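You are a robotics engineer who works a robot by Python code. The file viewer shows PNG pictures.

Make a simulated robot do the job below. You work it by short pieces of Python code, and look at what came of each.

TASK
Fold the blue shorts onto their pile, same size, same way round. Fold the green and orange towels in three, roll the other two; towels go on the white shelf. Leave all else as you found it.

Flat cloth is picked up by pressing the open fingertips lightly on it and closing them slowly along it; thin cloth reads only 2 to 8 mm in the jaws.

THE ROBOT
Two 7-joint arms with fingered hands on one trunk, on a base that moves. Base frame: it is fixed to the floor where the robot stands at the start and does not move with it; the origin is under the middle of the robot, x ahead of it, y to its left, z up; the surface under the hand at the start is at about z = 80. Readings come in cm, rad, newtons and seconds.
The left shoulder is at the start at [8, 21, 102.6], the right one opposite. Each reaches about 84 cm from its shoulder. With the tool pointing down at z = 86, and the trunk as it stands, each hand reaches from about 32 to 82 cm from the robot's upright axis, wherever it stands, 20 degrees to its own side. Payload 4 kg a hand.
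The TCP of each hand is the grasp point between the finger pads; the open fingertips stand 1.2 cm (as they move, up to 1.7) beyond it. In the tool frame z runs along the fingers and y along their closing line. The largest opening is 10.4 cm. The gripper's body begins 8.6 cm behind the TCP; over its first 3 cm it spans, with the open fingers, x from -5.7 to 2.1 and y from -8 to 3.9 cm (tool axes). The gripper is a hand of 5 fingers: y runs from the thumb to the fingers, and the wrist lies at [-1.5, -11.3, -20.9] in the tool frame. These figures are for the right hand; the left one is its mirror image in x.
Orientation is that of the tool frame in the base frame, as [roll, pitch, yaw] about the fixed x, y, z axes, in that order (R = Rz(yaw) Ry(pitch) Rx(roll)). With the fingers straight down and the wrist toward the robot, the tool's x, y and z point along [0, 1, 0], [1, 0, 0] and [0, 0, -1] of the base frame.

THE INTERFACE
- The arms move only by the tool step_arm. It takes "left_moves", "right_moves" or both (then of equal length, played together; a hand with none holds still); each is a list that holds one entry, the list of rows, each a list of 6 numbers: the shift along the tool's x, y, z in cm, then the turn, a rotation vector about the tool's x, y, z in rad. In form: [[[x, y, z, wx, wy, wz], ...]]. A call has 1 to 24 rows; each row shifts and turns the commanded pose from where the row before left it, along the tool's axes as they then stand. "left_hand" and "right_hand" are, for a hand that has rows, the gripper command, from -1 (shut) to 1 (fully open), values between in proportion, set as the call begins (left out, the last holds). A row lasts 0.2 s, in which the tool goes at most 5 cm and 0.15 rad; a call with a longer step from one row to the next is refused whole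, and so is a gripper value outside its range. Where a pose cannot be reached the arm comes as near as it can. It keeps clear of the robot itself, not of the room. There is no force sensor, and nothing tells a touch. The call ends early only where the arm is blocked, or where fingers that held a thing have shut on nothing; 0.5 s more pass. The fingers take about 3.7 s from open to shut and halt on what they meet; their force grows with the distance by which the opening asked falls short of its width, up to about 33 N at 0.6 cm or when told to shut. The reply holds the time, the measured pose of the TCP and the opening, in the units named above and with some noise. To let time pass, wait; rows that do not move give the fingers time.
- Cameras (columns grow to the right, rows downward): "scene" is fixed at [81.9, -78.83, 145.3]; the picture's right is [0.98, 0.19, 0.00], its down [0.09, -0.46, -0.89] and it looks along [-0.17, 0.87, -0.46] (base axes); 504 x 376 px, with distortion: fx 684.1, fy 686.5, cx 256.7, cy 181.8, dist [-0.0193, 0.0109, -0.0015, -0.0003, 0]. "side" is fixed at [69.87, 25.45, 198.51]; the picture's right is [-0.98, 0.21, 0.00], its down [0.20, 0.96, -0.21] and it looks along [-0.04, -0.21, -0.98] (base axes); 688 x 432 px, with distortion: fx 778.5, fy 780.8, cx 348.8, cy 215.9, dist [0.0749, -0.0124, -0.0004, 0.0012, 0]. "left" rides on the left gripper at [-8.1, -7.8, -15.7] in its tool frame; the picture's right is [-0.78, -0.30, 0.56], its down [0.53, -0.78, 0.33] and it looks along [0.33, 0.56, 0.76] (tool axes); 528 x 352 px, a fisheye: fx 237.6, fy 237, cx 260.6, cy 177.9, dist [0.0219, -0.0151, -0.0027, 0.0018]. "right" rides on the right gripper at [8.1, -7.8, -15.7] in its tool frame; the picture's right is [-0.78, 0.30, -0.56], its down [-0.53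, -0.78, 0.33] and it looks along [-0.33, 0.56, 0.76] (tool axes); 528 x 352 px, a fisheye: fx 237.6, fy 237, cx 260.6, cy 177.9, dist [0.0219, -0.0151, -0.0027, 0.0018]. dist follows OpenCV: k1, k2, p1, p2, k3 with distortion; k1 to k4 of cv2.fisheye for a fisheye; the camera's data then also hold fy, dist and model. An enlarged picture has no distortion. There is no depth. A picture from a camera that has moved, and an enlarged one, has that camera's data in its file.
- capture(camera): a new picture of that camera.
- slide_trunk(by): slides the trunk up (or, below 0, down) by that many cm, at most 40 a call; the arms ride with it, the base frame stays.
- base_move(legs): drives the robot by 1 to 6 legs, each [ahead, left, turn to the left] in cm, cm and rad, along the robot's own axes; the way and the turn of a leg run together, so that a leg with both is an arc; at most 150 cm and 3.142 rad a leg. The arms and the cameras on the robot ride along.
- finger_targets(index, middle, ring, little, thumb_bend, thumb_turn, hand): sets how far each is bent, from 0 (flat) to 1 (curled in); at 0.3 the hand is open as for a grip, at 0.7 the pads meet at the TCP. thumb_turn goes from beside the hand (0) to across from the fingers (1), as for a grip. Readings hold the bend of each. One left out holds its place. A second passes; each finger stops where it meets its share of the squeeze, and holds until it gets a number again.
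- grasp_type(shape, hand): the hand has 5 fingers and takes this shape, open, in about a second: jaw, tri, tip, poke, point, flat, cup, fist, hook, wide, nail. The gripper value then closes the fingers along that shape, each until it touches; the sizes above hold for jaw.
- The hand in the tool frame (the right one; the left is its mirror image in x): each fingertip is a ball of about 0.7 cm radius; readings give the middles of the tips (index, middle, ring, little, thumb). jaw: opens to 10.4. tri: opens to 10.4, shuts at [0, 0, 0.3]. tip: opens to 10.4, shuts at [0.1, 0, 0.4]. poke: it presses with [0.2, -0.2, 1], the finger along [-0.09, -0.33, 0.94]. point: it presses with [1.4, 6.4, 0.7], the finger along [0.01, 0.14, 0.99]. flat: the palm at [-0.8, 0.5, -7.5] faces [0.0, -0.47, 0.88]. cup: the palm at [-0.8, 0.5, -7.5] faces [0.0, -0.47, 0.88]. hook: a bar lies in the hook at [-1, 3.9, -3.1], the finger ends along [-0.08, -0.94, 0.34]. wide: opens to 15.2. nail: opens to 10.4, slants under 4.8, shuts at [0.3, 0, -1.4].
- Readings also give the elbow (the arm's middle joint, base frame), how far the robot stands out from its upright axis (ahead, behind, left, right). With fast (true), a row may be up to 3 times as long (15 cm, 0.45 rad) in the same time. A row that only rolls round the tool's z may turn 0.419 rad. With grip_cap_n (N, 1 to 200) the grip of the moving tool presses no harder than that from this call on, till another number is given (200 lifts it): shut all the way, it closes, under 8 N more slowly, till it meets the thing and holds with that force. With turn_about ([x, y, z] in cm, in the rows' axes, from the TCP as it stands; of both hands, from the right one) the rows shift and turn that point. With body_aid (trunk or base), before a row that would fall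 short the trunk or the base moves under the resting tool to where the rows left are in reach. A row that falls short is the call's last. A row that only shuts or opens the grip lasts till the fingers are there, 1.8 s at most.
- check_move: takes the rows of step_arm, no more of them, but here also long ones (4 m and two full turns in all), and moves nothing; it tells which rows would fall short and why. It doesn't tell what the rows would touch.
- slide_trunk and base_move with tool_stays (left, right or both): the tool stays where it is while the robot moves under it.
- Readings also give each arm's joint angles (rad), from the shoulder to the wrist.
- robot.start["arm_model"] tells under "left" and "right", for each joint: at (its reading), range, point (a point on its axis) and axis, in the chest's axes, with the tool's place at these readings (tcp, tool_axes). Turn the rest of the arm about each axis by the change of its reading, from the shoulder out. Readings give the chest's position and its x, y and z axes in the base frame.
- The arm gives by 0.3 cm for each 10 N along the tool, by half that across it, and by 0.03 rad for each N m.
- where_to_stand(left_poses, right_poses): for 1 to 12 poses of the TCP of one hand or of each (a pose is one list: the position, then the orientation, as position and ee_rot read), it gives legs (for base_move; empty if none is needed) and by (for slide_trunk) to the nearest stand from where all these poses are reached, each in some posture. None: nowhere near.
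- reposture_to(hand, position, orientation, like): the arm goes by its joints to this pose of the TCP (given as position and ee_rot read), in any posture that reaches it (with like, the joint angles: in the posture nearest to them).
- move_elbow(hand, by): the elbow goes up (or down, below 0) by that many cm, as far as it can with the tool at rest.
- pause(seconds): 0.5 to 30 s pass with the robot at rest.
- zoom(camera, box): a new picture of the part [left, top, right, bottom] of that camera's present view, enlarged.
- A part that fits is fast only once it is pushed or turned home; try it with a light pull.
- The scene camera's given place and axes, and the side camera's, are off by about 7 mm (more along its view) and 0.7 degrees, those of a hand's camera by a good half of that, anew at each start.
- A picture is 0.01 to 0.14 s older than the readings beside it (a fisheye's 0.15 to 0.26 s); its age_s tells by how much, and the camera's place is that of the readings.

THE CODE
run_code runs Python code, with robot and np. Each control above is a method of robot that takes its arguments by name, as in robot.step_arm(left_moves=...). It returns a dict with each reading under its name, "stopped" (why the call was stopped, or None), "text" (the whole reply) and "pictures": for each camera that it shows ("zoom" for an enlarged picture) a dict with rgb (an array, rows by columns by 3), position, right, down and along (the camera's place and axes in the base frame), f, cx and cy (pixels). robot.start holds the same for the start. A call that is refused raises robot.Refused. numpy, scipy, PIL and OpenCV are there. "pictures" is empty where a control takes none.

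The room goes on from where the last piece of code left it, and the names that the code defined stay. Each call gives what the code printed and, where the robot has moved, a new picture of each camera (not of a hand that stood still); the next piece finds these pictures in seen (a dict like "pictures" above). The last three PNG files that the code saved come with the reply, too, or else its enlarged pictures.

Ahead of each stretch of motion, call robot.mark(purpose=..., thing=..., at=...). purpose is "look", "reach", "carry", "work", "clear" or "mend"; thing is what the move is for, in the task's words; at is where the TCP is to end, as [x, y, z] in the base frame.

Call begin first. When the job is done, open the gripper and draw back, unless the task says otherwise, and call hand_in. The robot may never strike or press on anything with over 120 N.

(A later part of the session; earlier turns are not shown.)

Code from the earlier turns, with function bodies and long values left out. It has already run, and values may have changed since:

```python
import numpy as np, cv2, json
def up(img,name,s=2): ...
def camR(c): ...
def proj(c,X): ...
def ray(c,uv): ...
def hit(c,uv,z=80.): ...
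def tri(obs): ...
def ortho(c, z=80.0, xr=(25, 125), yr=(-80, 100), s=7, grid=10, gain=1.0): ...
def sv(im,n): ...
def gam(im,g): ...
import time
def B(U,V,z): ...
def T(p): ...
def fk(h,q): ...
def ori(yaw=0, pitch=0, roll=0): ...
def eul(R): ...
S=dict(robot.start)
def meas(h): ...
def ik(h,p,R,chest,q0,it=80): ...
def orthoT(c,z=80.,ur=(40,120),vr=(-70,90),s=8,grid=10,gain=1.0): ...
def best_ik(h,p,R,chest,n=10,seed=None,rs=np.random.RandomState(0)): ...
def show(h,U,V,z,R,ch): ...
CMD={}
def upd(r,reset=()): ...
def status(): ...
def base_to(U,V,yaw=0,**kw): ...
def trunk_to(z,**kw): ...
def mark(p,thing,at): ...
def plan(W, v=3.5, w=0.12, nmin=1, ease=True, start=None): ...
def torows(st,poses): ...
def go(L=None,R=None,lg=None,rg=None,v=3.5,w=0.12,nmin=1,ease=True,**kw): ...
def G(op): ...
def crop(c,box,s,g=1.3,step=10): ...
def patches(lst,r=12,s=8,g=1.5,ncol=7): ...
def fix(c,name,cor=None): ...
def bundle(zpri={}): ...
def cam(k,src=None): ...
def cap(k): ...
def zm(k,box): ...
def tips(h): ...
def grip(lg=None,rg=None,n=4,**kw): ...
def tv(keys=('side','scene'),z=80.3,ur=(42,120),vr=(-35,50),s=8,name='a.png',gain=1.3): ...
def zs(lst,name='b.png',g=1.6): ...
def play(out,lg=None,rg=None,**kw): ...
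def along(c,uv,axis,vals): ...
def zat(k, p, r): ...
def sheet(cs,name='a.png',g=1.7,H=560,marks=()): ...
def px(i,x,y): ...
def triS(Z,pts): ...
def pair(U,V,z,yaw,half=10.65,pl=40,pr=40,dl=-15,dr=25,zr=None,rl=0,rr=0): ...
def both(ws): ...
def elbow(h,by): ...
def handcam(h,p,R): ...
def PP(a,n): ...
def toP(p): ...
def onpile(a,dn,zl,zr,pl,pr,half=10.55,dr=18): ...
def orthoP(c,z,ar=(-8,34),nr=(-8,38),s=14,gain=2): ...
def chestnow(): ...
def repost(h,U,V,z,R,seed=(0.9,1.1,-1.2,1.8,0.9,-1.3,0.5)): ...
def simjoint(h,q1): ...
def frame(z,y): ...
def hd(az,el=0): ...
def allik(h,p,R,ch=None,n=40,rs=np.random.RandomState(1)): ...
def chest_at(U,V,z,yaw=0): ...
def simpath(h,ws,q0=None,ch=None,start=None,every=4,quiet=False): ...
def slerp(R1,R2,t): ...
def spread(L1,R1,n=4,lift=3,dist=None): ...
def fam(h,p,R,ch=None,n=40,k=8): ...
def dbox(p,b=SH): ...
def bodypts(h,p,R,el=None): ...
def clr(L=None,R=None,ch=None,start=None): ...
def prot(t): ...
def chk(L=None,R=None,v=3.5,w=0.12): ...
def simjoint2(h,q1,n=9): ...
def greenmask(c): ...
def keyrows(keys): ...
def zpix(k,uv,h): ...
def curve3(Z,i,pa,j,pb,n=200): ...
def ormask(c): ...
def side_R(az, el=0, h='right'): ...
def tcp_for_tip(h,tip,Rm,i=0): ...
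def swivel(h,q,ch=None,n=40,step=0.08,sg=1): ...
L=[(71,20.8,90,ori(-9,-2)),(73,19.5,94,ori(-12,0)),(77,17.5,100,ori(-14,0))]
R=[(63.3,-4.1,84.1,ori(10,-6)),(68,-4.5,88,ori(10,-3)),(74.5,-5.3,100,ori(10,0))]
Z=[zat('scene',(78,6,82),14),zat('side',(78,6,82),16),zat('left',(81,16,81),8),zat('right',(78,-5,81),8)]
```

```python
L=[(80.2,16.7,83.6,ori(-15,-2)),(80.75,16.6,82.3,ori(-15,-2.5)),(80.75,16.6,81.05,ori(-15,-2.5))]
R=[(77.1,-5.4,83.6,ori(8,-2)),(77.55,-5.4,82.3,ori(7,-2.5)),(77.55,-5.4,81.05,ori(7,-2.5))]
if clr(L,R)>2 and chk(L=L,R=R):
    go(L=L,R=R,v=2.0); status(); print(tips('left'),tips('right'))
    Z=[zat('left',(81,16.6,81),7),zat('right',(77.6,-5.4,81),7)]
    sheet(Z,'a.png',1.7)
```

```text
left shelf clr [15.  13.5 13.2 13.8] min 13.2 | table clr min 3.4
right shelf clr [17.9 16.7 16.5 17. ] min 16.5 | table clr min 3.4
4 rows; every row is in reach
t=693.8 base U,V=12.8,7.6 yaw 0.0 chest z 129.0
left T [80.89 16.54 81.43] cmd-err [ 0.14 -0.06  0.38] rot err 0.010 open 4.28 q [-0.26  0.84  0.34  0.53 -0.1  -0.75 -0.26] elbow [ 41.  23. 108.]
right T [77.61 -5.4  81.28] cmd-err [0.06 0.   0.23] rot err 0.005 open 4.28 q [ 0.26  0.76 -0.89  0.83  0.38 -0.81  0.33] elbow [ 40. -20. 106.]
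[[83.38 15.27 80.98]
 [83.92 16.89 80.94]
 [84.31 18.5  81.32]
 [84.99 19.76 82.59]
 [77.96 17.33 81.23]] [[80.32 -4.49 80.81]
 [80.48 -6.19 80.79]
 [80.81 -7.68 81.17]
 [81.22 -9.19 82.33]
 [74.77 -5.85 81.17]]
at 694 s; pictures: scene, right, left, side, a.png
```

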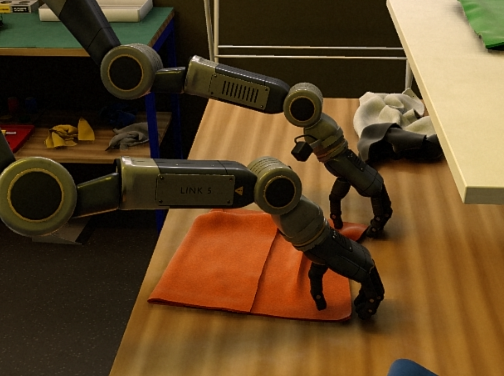

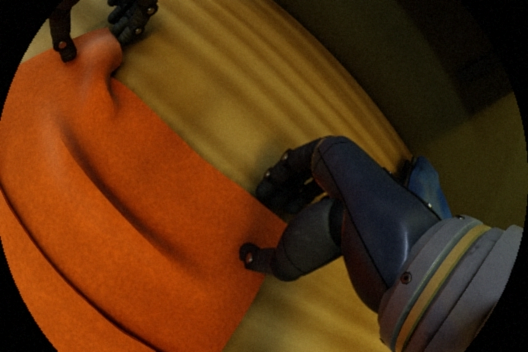

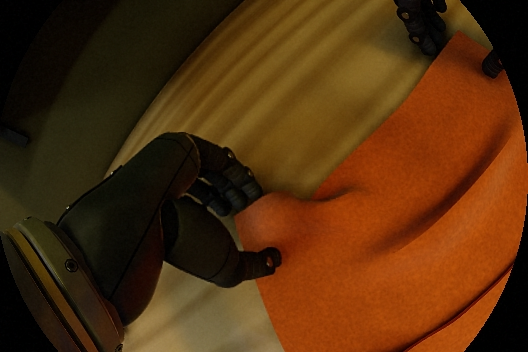

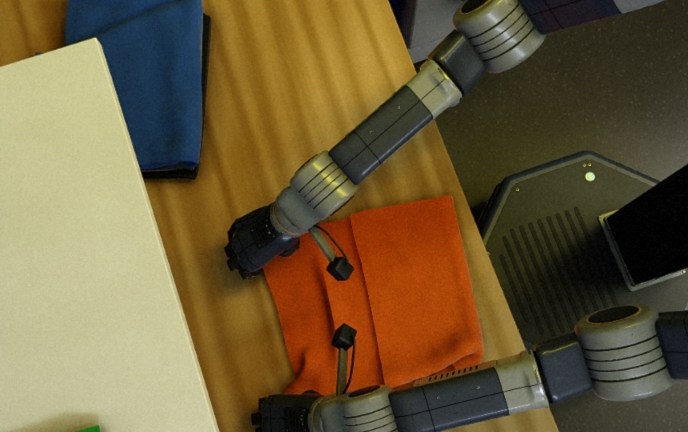

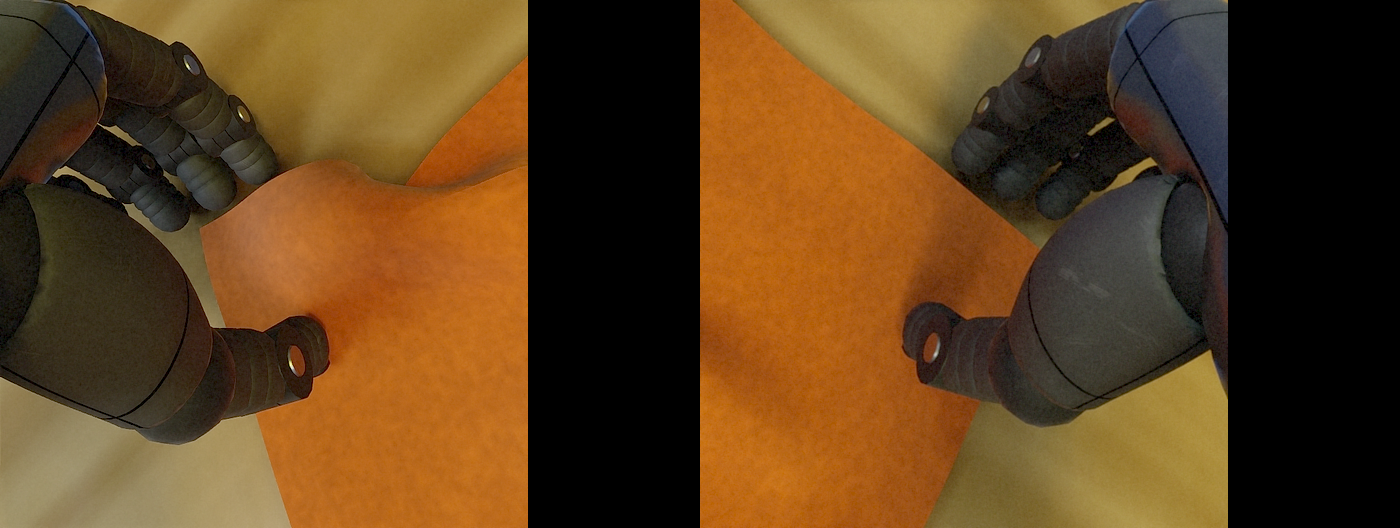

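```python
grip(lg=-1,rg=-1,n=3,grip_cap_n=20); status()
L=[(78.5,17.2,86,ori(-14,2)),(74,18,100,ori(-14,16)),(72,18.2,115,ori(-15,32)),(72,18.2,128,ori(-15,45))]
R=[(76.5,-5.6,86,ori(9,2)),(73.5,-5.8,100,ori(12,16)),(72,-5.8,115,ori(15,32)),(72,-5.8,128,ori(15,45))]
if clr(L,R)>2 and chk(L=L,R=R):
    go(L=L,R=R,v=3.0); status()
time.sleep(2)
Z=[cap('scene'),cap('side'),cap('left'),cap('right')]
sheet(Z,'a.png',g=1.6)
```

```text
t=696.8 base U,V=12.8,7.6 yaw 0.0 chest z 129.0
left T [80.86 16.55 81.41] cmd-err [ 0.11 -0.05  0.36] rot err 0.009 open 0.0 q [-0.26  0.84  0.34  0.53 -0.11 -0.75 -0.25] elbow [ 41.  23. 108.]
right T [77.59 -5.32 81.3 ] cmd-err [0.04 0.08 0.25] rot err 0.003 open 0.0 q [ 0.25  0.76 -0.89  0.83  0.38 -0.82  0.33] elbow [ 40. -20. 106.]
left shelf clr [14.2 15.4 13.1 11.3 10.6 12.5 16.2 20.8] min 10.5 | table clr min 4.8
right shelf clr [17.1 16.6 13.9 11.7 10.8 12.5 16.2 20.8] min 10.8 | table clr min 4.8
16 rows; every row is in reach
t=701.5 base U,V=12.8,7.6 yaw 0.0 chest z 129.0
left T [ 71.99  18.41 127.89] cmd-err [-0.01  0.21 -0.11] rot err 0.003 open 0.0 q [-0.38  0.81  0.33  1.98  0.08 -1.35 -0.27] elbow [ 40.  21. 107.]
right T [ 72.07  -5.67 127.88] cmd-err [ 0.07  0.13 -0.12] rot err 0.006 open 0.0 q [ 0.56  0.94 -0.69  1.98  0.43 -1.18  0.35] elbow [ 40. -27. 110.]
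at 704 s; pictures: scene, right, left, side, a.png
```

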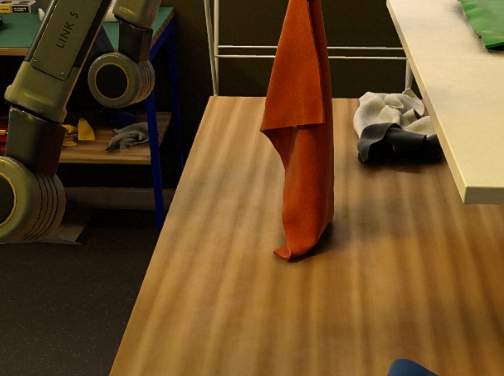

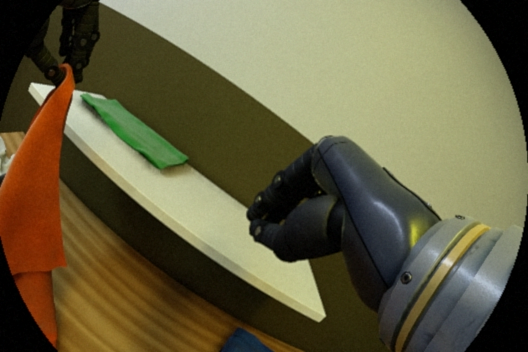

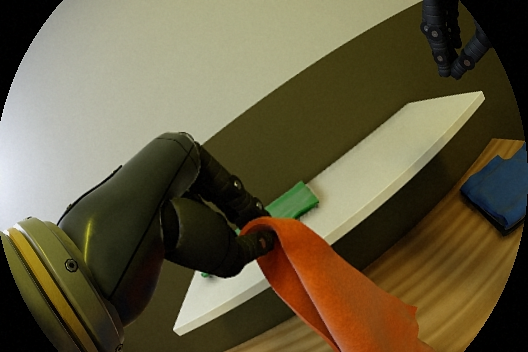

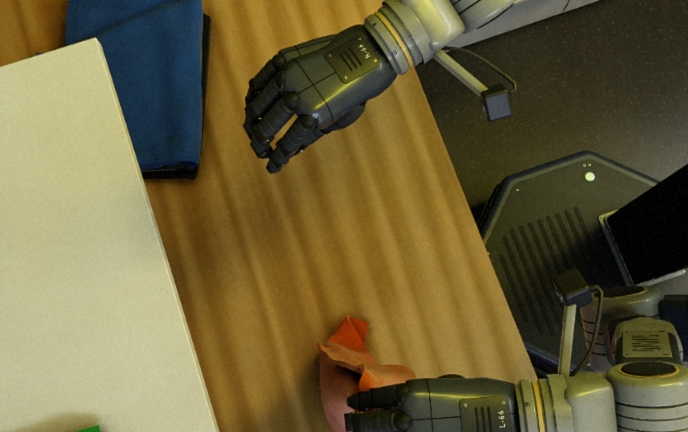

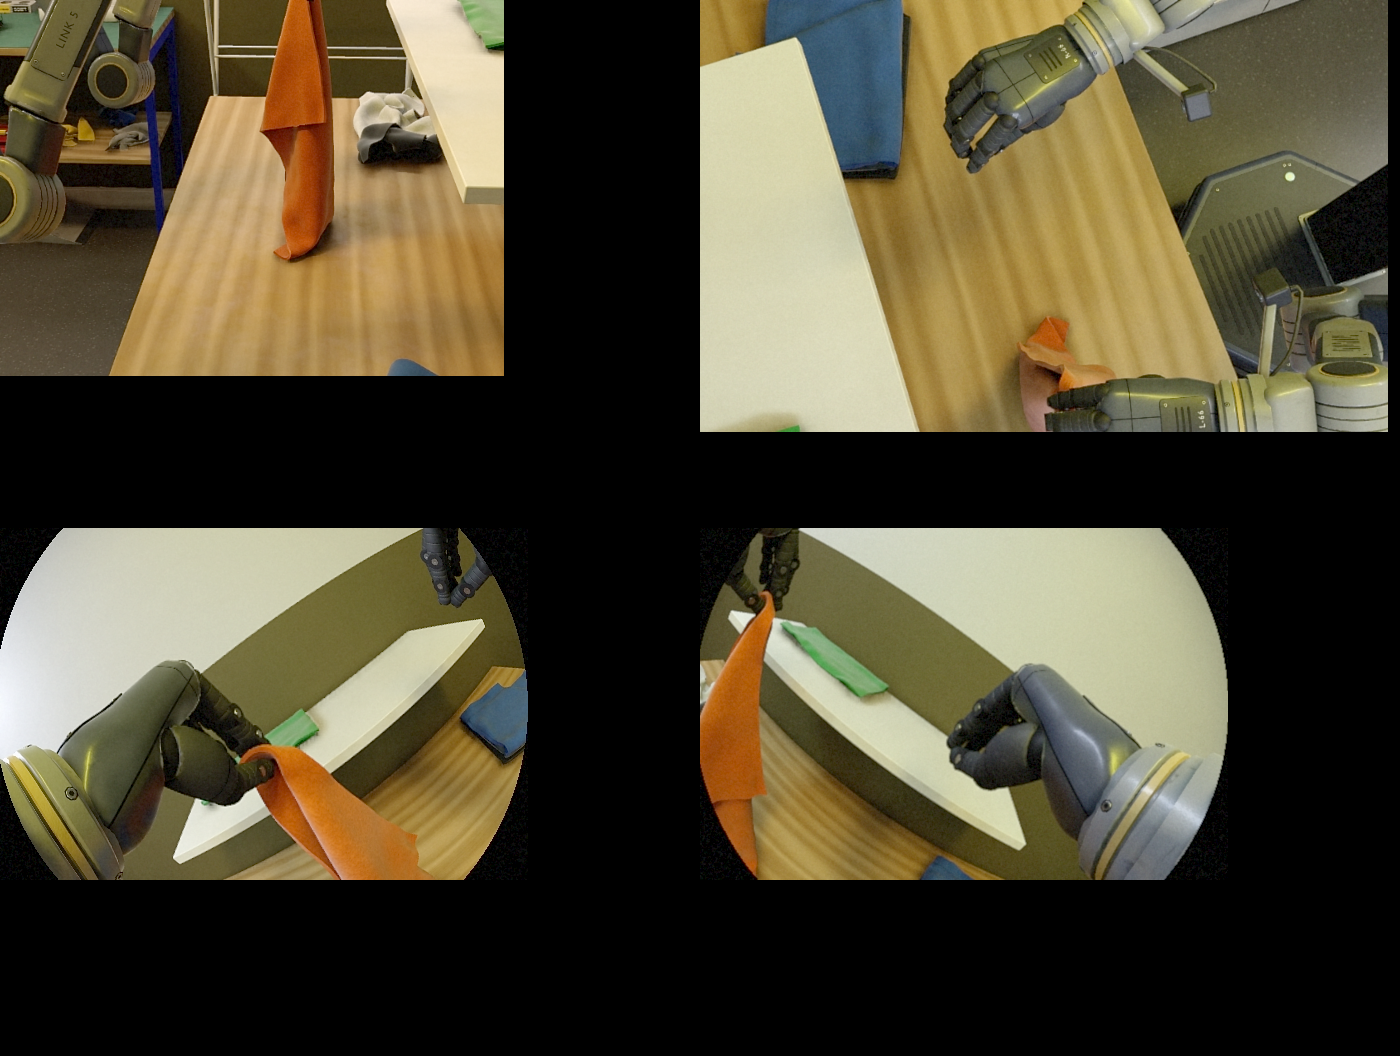

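```python
Z=[zat('scene',(70,14,108),13),zat('side',(70,15,105),9),zat('left',(70,15,116),12),zat('right',(70,15,112),14)]
sheet(Z,'a.png',g=1.8)
Z2=[zat('scene',(70,14,102),6),zat('right',(70,14,103),7),zat('left',(72,18,126),5),zat('right',(72,18,125),5)]
sheet(Z2,'b.png',g=1.8)
```

```text
at 704 s; pictures: a.png, b.png
```

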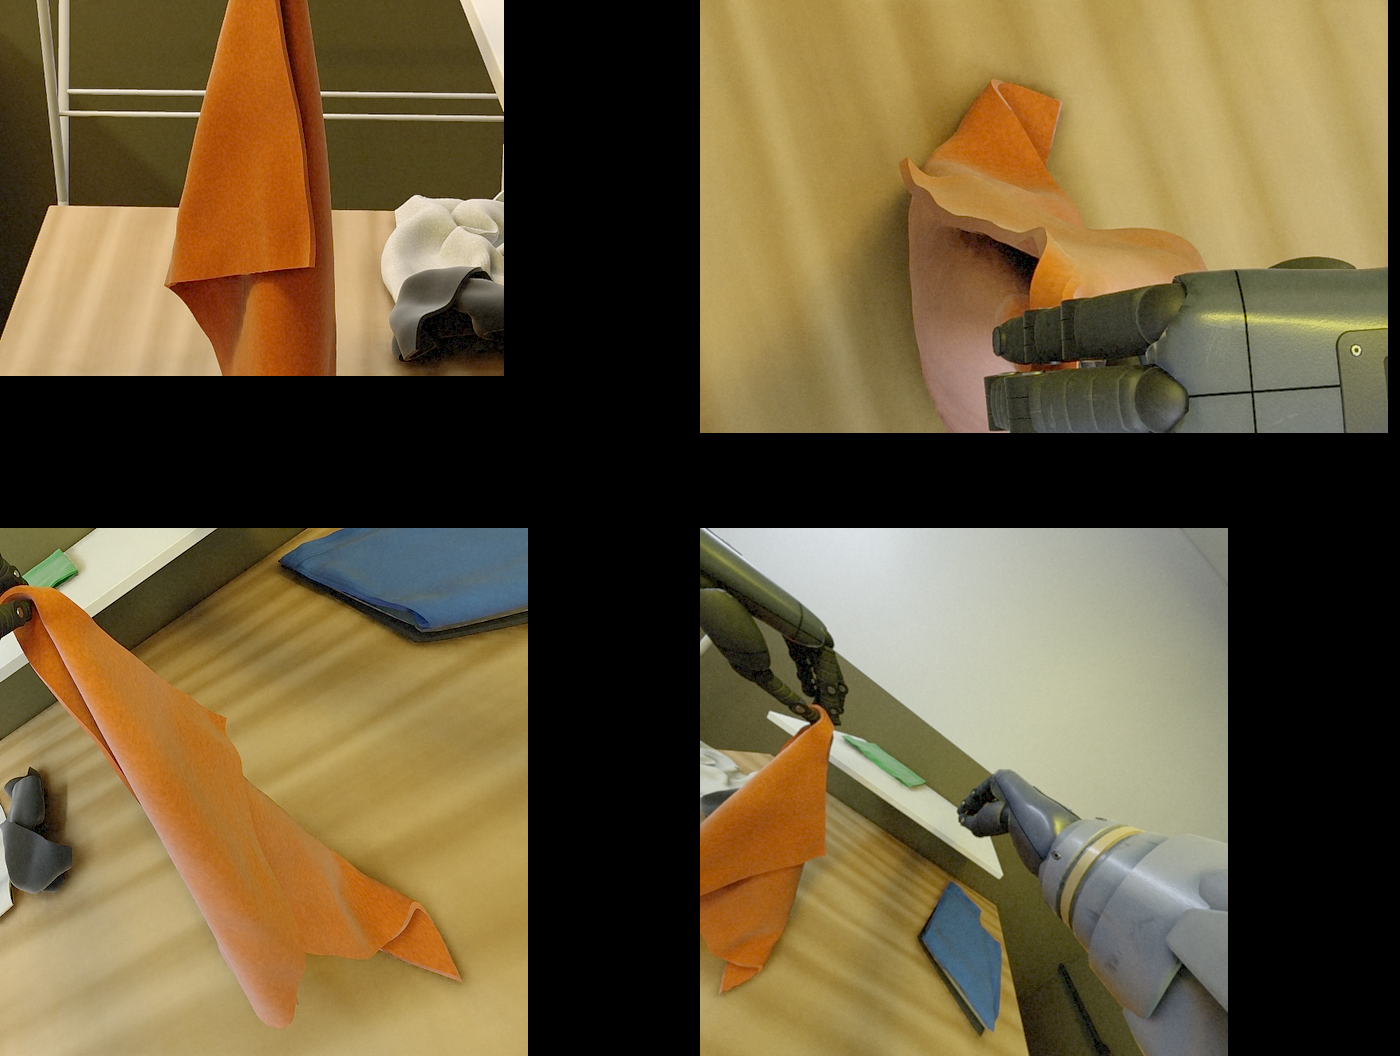

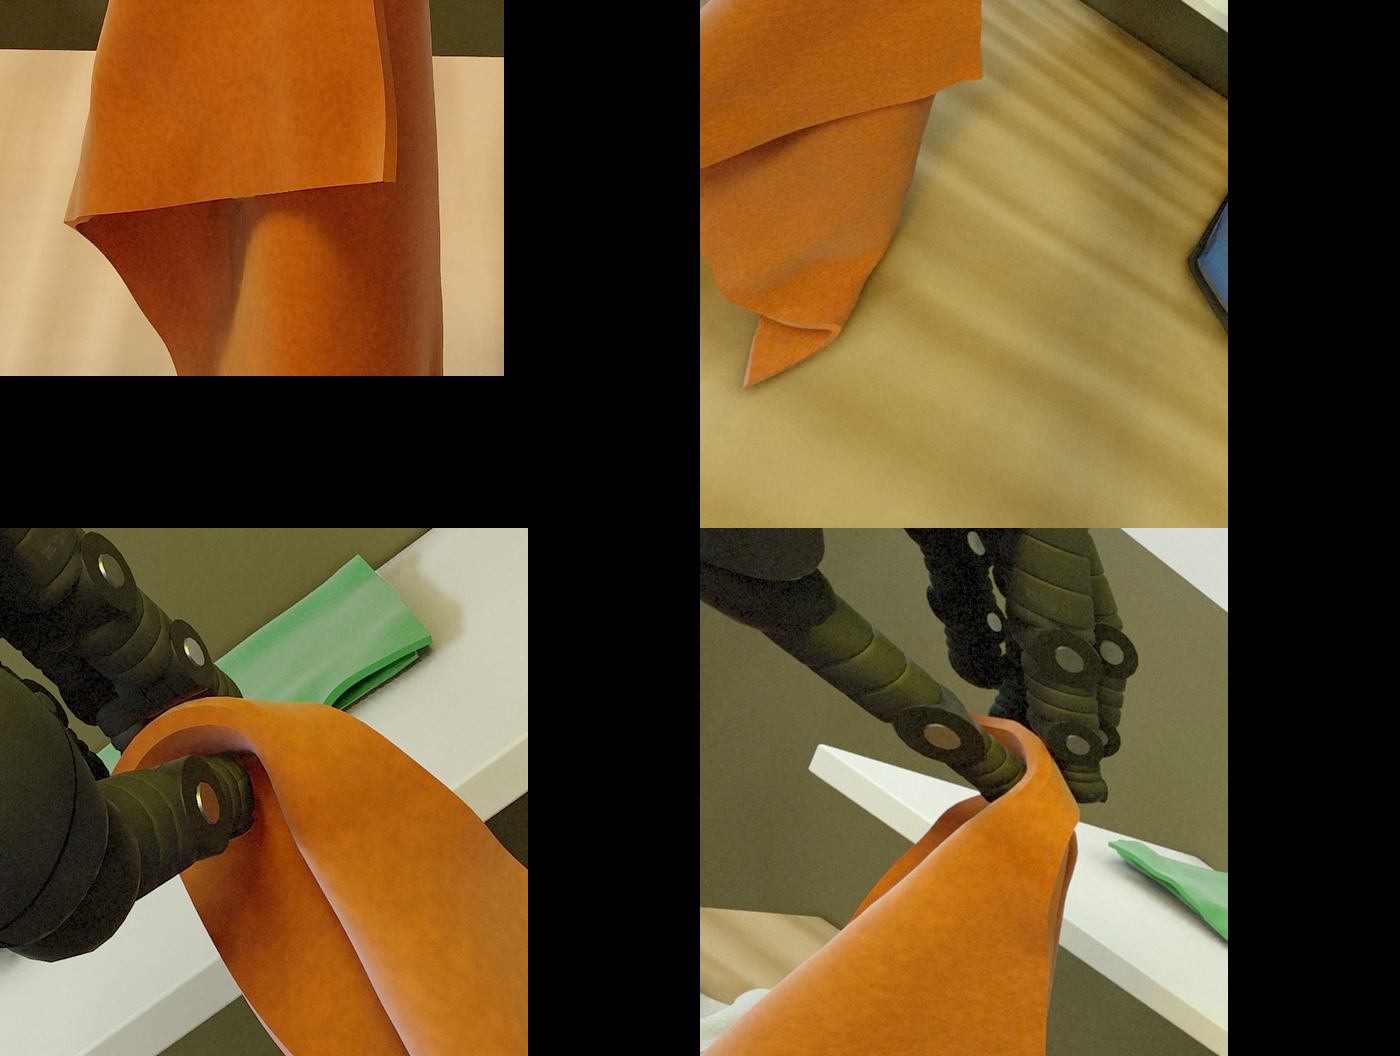

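```python
X,e=tri([(Z2[0],(390,182)),(Z2[1],px(1,981,78)),(Z[1],px(1,906,160)),(Z[2],px(2,225,715))]); print(T(X),e)
X2,e=tri([(Z2[0],(65,222)),(Z[1],px(1,1200,250))]); print(T(X2),e)
L=[(68,13,128.5,ori(-45,48)),(65,10,129,ori(-75,50))]
Rr=side_R(70,-10)
R=[(66,-8,118,slerp(CMD['right'][1],Rr,0.5)),(60,-4,106,Rr)]
print(simpath('left',L,every=2)[1:]); print(simpath('right',R+[(60,7,105,Rr)],every=2)[1:]); print(chk(L=L,R=R))
```

```text
[ 74.19  10.46 103.91] [0.04, 0.09, 0.24, 0.31]
[63.92 17.65 99.09] [0.25, 0.25]
  [ 72.  18. 128.] [-0.37  0.81  0.34  1.97  0.14 -1.36 -0.3 ] e0.0 elbow [ 40.  20. 107.]
  [ 70.  15. 128.] [-0.33  0.81  0.37  1.96  0.4  -1.43 -0.4 ] e0.0 elbow [ 40.  21. 107.]
  [ 68.  13. 128.] [-0.29  0.83  0.41  1.91  0.65 -1.51 -0.51] e0.0 elbow [ 41.  22. 107.]
  [ 67.  12. 129.] [-0.25  0.87  0.44  1.81  0.87 -1.6  -0.6 ] e0.0 elbow [ 42.  22. 108.]
  [ 66.  11. 129.] [-0.23  0.93  0.46  1.67  1.05 -1.7  -0.68] e0.0 elbow [ 43.  23. 110.]
  [ 65.  10. 129.] [-0.21  0.97  0.46  1.56  1.15 -1.77 -0.74] e0.0 elbow [ 44.  23. 111.]
(np.float64(0.23337755014488404), np.float64(0.0022919991363044654))
  [ 72.  -6. 127.] [ 0.58  0.91 -0.68  1.99  0.44 -1.18  0.37] e0.0 elbow [ 40. -27. 109.]
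  [ 70.  -7. 125.] [ 0.64  0.76 -0.63  2.04  0.54 -1.16  0.42] e0.0 elbow [ 36. -26. 106.]
  [ 68.  -8. 121.] [ 0.71  0.58 -0.6   2.08  0.65 -1.12  0.44] e0.0 elbow [ 32. -24. 103.]
  [ 66.  -8. 118.] [ 0.77  0.39 -0.58  2.09  0.77 -1.09  0.44] e0.0 elbow [ 28. -21. 101.]
  [ 64.  -7. 113.] [ 0.84  0.16 -0.57  2.08  0.9  -1.05  0.36] e0.0 elbow [ 22. -16.  99.]
  [ 62.  -6. 109.] [ 0.88 -0.06 -0.54  2.02  1.05 -1.03  0.25] e0.0 elbow [ 18. -11.  99.]
  [ 60.  -4. 106.] [ 0.9  -0.19 -0.52  1.96  1.17 -1.03  0.23] e0.0 elbow [ 16.  -8. 100.]
  [ 60.   1. 105.] [ 0.83 -0.29 -0.63  1.97  1.07 -0.87  0.23] e0.0 elbow [ 14.  -7. 101.]
  [ 60.   7. 105.] [ 0.79 -0.31 -0.8   1.94  0.92 -0.67  0.32] e0.0 elbow [ 13.  -7. 101.]
(np.float64(0.47631421714622224), np.float64(0.018612670650749223))
14 rows; every row is in reach
True
at 704 s; pictures: scene, side
```

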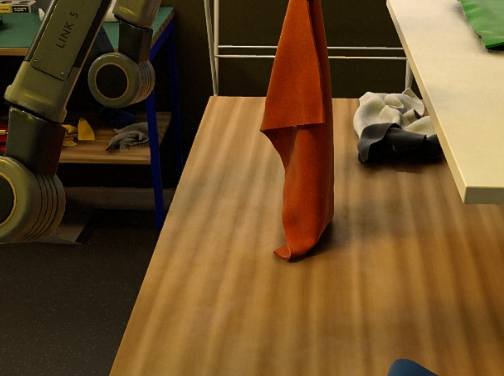

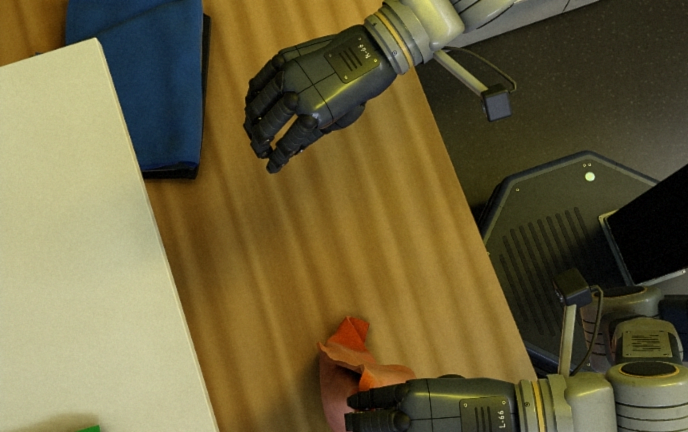

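```python
mark('mend','orange towel',(60.5,8.6,114.5))
trunk_to(141)
L=[(69,15,138.5,ori(-45,50)),(66,12,137,ori(-75,55))]
Rr=side_R(72,-10)
R=[(65,-9,127,slerp(CMD['right'][1],Rr,0.5)),(59,-3,115.5,Rr)]
print(simpath('left',L,every=4)[1:]); print(simpath('right',R+[(60.5,8.6,114.5,Rr)],every=3)[1:])
if clr(L,R)>2 and chk(L=L,R=R): go(L=L,R=R,rg=G(4.5),w=0.1)
time.sleep(3)
status()
Z=[zat('scene',(61,8,113),9),zat('side',(62,10,113),10),zat('left',(62,9,120),12),zat('right',(61,8,114),8)]
sheet(Z,'a.png',g=1.8)
```

```text
[ 72.  18. 140.] [-0.36  0.8   0.35  1.98  0.16 -1.35 -0.31] e0.0 elbow [ 40.  21. 119.]
  [ 69.  15. 139.] [-0.25  0.76  0.44  1.88  0.75 -1.45 -0.59] e0.0 elbow [ 40.  23. 118.]
  [ 67.  13. 137.] [-0.18  0.81  0.49  1.63  1.17 -1.65 -0.82] e0.0 elbow [ 41.  24. 119.]
  [ 66.  12. 137.] [-0.17  0.84  0.5   1.52  1.27 -1.72 -0.89] e0.0 elbow [ 42.  24. 120.]
(np.float64(0.28727223429103943), np.float64(0.0034252976065601883))
  [ 72.  -6. 139.] [ 0.59  0.89 -0.69  1.99  0.45 -1.16  0.36] e0.0 elbow [ 39. -27. 121.]
  [ 68.  -9. 133.] [ 0.75  0.59 -0.66  2.07  0.64 -1.1   0.35] e0.0 elbow [ 32. -25. 115.]
  [ 65.  -9. 127.] [ 0.89  0.28 -0.63  2.07  0.87 -1.06  0.27] e0.0 elbow [ 25. -19. 112.]
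  [ 61.  -7. 120.] [ 0.99 -0.07 -0.59  2.02  1.07 -1.09  0.11] e0.0 elbow [ 18. -11. 111.]
  [ 59.  -3. 115.] [ 1.   -0.26 -0.58  1.9   1.21 -1.08  0.09] e0.0 elbow [ 15.  -6. 112.]
  [ 60.   7. 115.] [ 0.91 -0.33 -0.84  1.85  1.06 -0.74  0.13] e0.0 elbow [ 13.  -6. 113.]
  [ 60.   9. 115.] [ 0.91 -0.32 -0.91  1.83  1.01 -0.67  0.17] e0.0 elbow [ 13.  -6. 113.]
(np.float64(0.48424198055665535), np.float64(0.014930866728651715))
left shelf clr [32.1 32.1 32.  31.9 31.8 31.7 31.5 31.3 31.1 30.9 30.4 29.9 29.5 29.3] min 29.3 | table clr min 33.4
right shelf clr [31.3 29.7 28.  26.4 25.  23.8 23.  22.4 22.2 22.4 22.9 23.6 24.5 24.7] min 22.2 | table clr min 30.6
14 rows; every row is in reach
t=710.7 base U,V=12.8,7.6 yaw 0.0 chest z 141.0
left T [ 66.    11.97 137.06] cmd-err [ 0.   -0.03  0.06] rot err 0.006 open 0.0 q [-0.17  0.83  0.48  1.53  1.27 -1.71 -0.87] elbow [ 42.  24. 120.]
right T [ 58.89  -2.88 115.61] cmd-err [-0.11  0.12  0.11] rot err 0.007 open 4.42 q [ 0.97 -0.27 -0.55  1.92  1.21 -1.08  0.1 ] elbow [ 15.  -6. 112.]
at 713 s; pictures: scene, right, left, side, a.png
```

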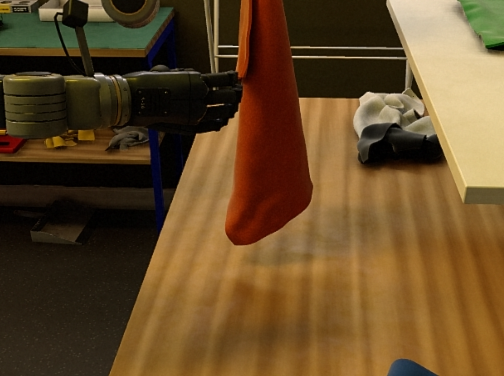

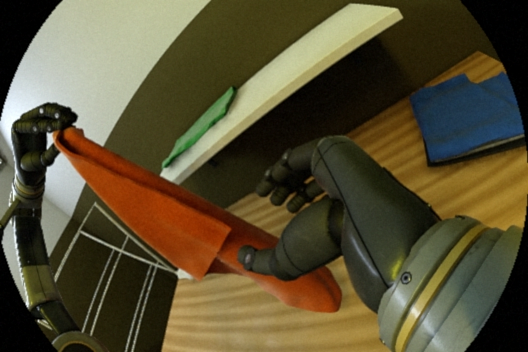

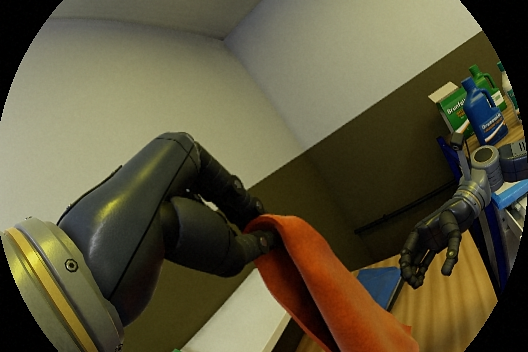

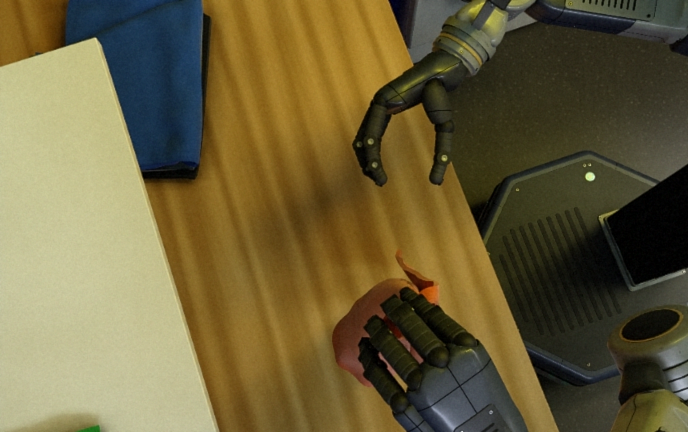

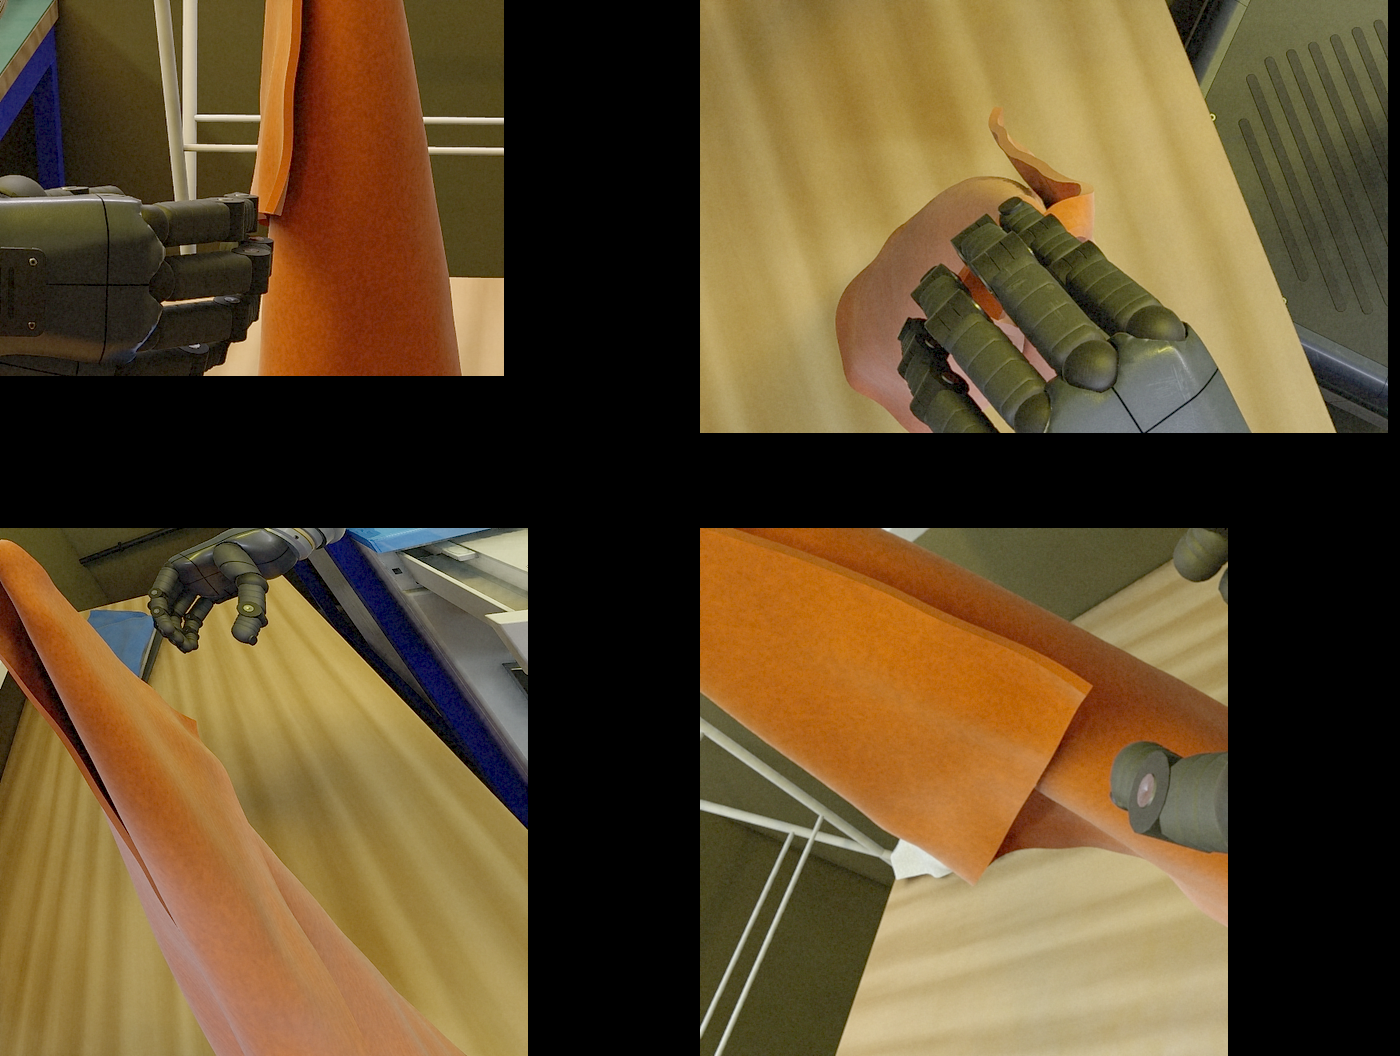

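```python
print(triS(Z,{0:(275,214),1:(996,107),3:(1088,686),2:(196,720)}), triS(Z,{0:(275,214),3:(1088,686)}))
print(curve3(Z,3,[(1088,686),(1040,657),(980,632),(900,592)],0,[(275,214),(283,170),(288,130),(291,70),(298,5)]))
print('bottom edge',[along(Z[3],px(3,*p),0,[61.5,62.5]).tolist() for p in [(1065,735),(1040,783)]])
print('body',[along(Z[1],px(1,*p),2,[105,113]).tolist() for p in [(1020,180),(970,178)]])
```

```text
(array([ 62.4,   4.4, 113.3]), [0.12, 0.13, 0.29, 0.37]) (array([ 62.5,   4.3, 113.3]), [0.15, 0.15])
[[ 62.5   4.3 113.5   0. ]
 [ 62.8   4.8 115.4   0. ]
 [ 63.    5.6 117.4   0. ]
 [ 63.2   6.3 120.2   0. ]]
bottom edge [[[61.5, 6.0, 112.9], [62.5, 7.3, 111.9]], [[61.5, 9.3, 111.3], [62.5, 10.9, 110.2]]]
body [[[61.6, 7.2, 105.0], [62.5, 8.0, 113.0]], [[64.0, 6.3, 105.0], [64.7, 7.2, 113.0]]]
at 713 s; pictures: none, as the robot has not moved
```

```python
Rr=side_R(80,-6)
R=[(61.2,2,115.3,Rr),(61.4,6.8,115.2,Rr)]
print(simpath('right',R,every=1)[1:])
if chk(R=R):
    go(R=R,rg=G(3.2),nmin=6)
status(); print(tips('right'))
Z=[zat('scene',(61,7,114),7),zat('side',(62,7,114),7),zat('left',(62,7,118),9),zat('right',(61,7,115),7)]
sheet(Z,'a.png',g=1.8)
```

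```text
[ 60.  -2. 115.] [ 0.96 -0.21 -0.6   1.86  1.24 -1.05  0.11] e0.0 elbow [ 16.  -8. 112.]
  [ 61.   0. 115.] [ 0.93 -0.14 -0.67  1.79  1.29 -1.    0.11] e0.0 elbow [ 17.  -9. 112.]
  [ 61.   3. 115.] [ 0.89 -0.11 -0.74  1.74  1.32 -0.93  0.11] e0.0 elbow [ 17. -11. 111.]
  [ 61.   5. 115.] [ 0.86 -0.11 -0.79  1.74  1.3  -0.84  0.13] e0.0 elbow [ 17. -11. 111.]
  [ 61.   7. 115.] [ 0.84 -0.12 -0.82  1.74  1.28 -0.8   0.14] e0.0 elbow [ 17. -11. 111.]
(np.float64(0.7065530754973772), np.float64(0.00727264607467126))
5 rows; every row is in reach
t=714.5 base U,V=12.8,7.6 yaw 0.0 chest z 141.0
left T [ 66.01  11.97 137.05] cmd-err [ 0.01 -0.03  0.05] rot err 0.006 open 0.0 q [-0.17  0.83  0.48  1.53  1.27 -1.71 -0.87] elbow [ 42.  24. 120.]
right T [ 61.24   6.91 115.36] cmd-err [-0.16  0.11  0.16] rot err 0.004 open 3.16 q [ 0.81 -0.13 -0.78  1.75  1.27 -0.8   0.15] elbow [ 16. -11. 111.]
[[ 63.58   6.99 115.98]
 [ 63.56   6.84 114.25]
 [ 63.55   6.24 112.57]
 [ 63.51   4.8  111.22]
 [ 58.93   7.61 115.35]]
at 717 s; pictures: scene, right, side, a.png
```

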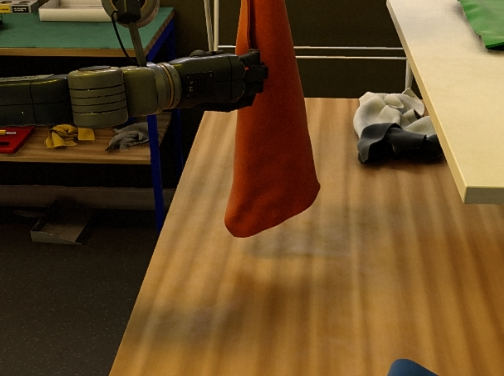

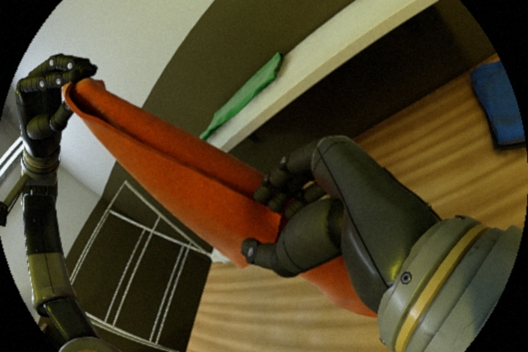

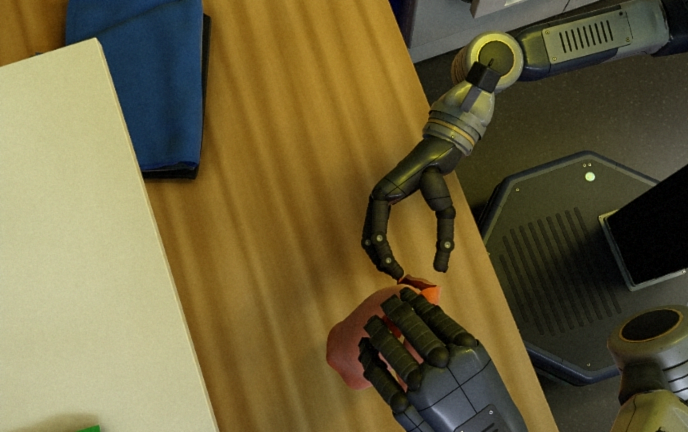

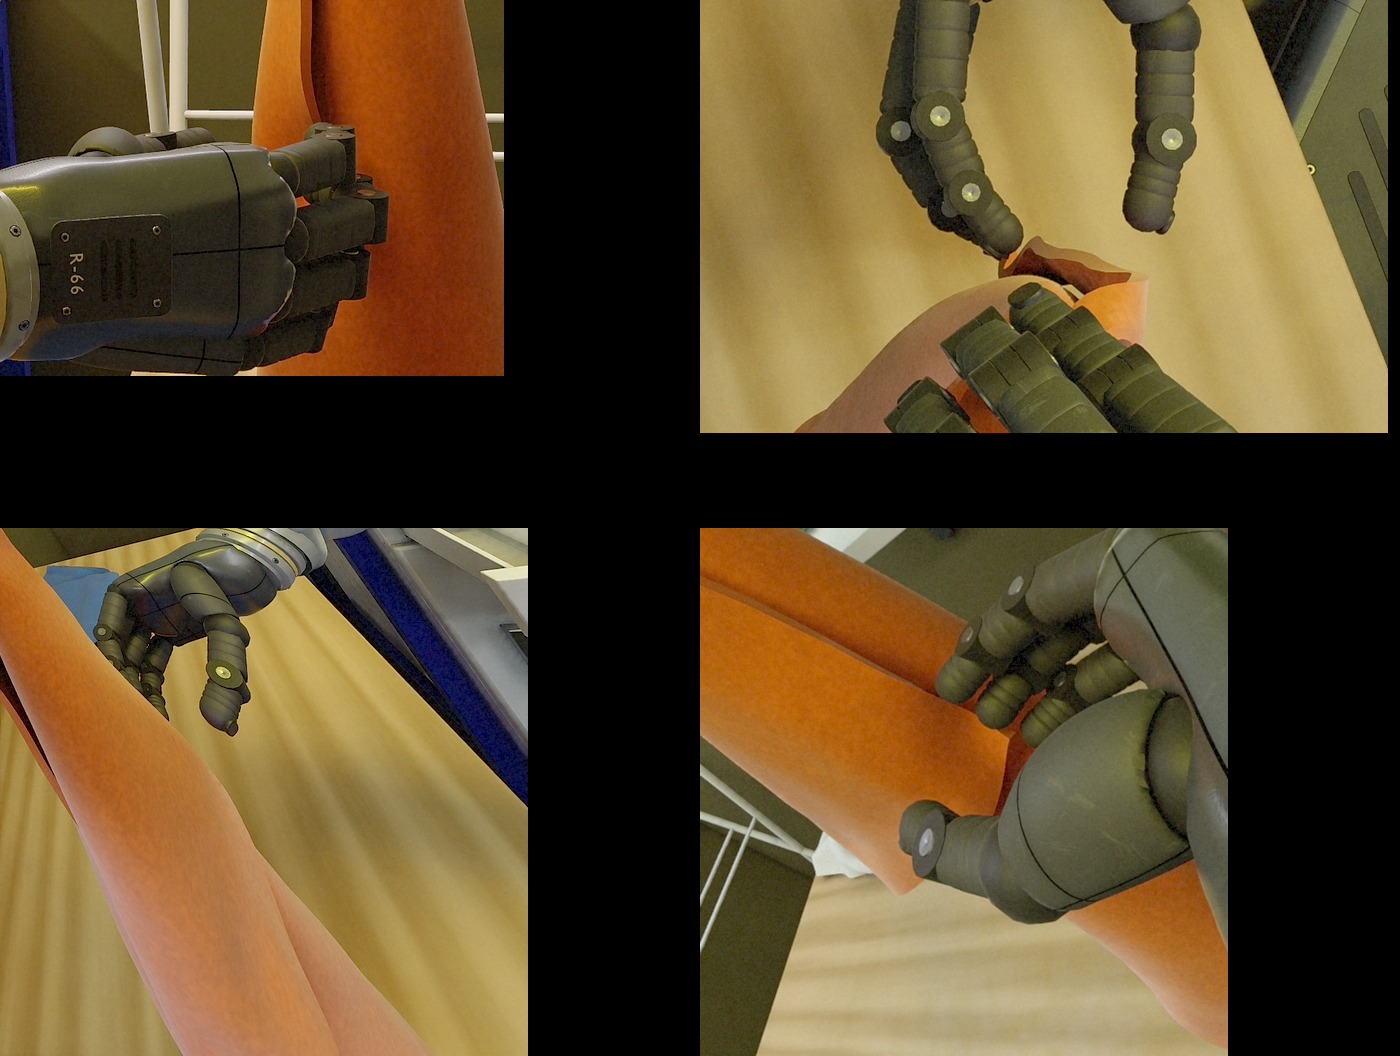

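```python
Rr=side_R(80,-6)
R=[(61.6,3.2,115.2,Rr),(62.9,2.2,115.1,Rr)]
if chk(R=R): go(R=R,nmin=5)
time.sleep(1.5)
status(); print(tips('right'))
Z=[zat('scene',(62,5,114),7),zat('side',(62,5,114),7),zat('left',(62,7,118),9),zat('right',(62,5,115),7)]
sheet(Z,'a.png',g=1.8)
```

```text
3 rows; every row is in reach
t=721.4 base U,V=12.8,7.6 yaw 0.0 chest z 141.0
left T [ 66.    11.95 137.06] cmd-err [ 0.   -0.05  0.06] rot err 0.006 open 0.0 q [-0.17  0.83  0.48  1.54  1.27 -1.71 -0.87] elbow [ 42.  24. 120.]
right T [ 62.82   2.29 115.2 ] cmd-err [-0.08  0.09  0.1 ] rot err 0.004 open 3.16 q [ 0.85 -0.04 -0.71  1.7   1.36 -0.91  0.13] elbow [ 18. -12. 111.]
[[ 65.16   2.38 115.82]
 [ 65.14   2.22 114.09]
 [ 65.13   1.63 112.41]
 [ 65.09   0.19 111.06]
 [ 60.51   3.   115.19]]
at 725 s; pictures: scene, right, side, a.png
```

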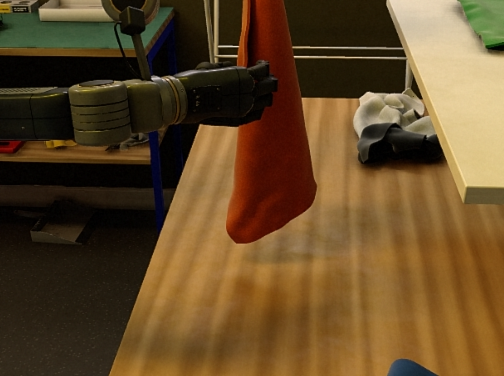

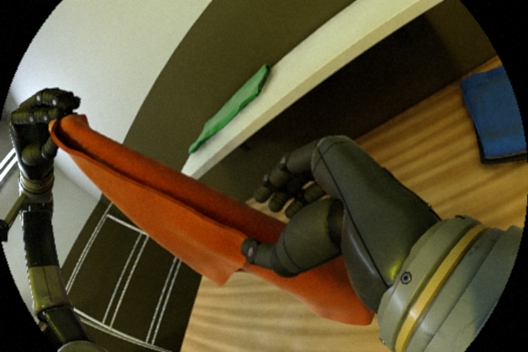

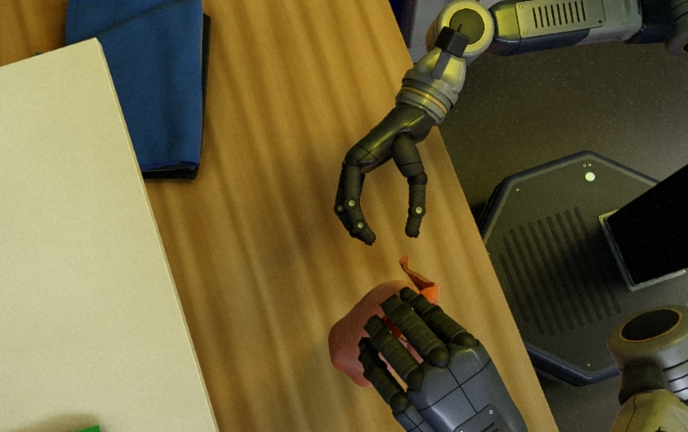

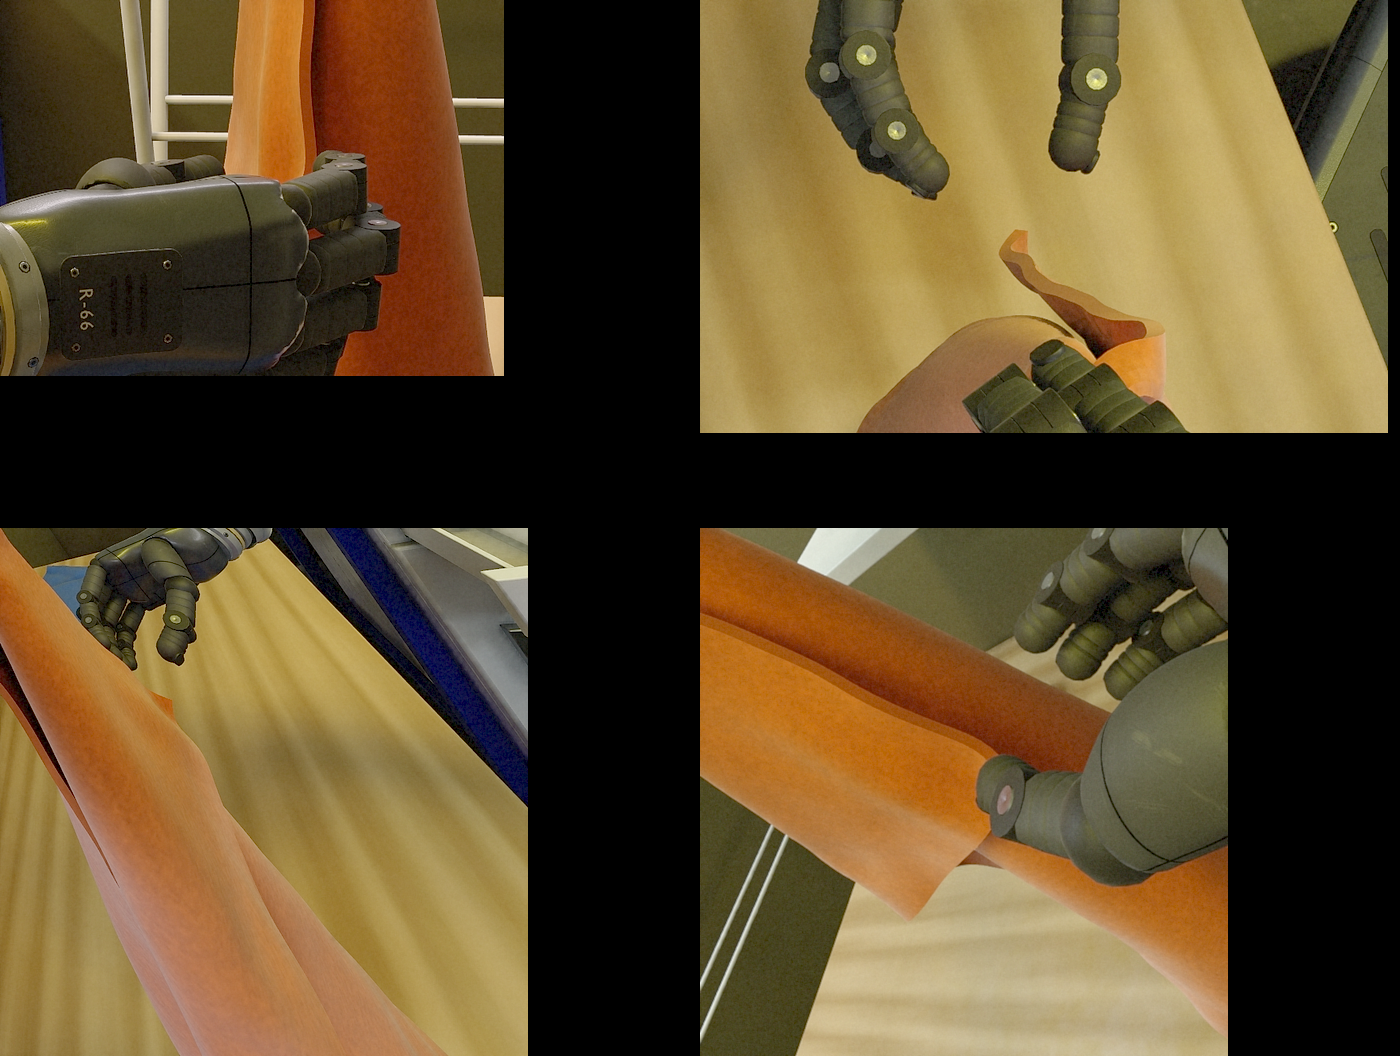

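```python
Rr=side_R(84,-6)
R=[(62.9,5,115.1,Rr),(62.4,7.6,115.2,Rr)]
if chk(R=R): go(R=R,nmin=5)
c=zat('side',(62,6,114),7)
grip(rg=-1,n=3,grip_cap_n=20)
status(); print(tips('right'),S['right_bend'])
Z=[c,zat('side',(62,6,114),7),zat('left',(62,7,118),9),zat('right',(62,7,115),7)]
sheet(Z,'a.png',g=1.8)
```

```text
4 rows; every row is in reach
t=728.9 base U,V=12.8,7.6 yaw 0.0 chest z 141.0
left T [ 66.01  11.96 137.05] cmd-err [ 0.01 -0.04  0.05] rot err 0.006 open 0.0 q [-0.17  0.83  0.48  1.54  1.27 -1.71 -0.87] elbow [ 42.  24. 120.]
right T [ 62.33   7.68 115.29] cmd-err [-0.07  0.08  0.09] rot err 0.007 open 0.0 q [ 0.75 -0.01 -0.79  1.68  1.34 -0.8   0.17] elbow [ 19. -13. 111.]
[[ 62.82   8.13 115.57]
 [ 62.8    7.93 114.18]
 [ 62.26   7.38 112.57]
 [ 62.26   6.   111.15]
 [ 61.58   8.18 115.09]] [0.68, 0.71, 0.72, 0.72, 0.7, 1.0]
at 730 s; pictures: scene, right, side, a.png
```

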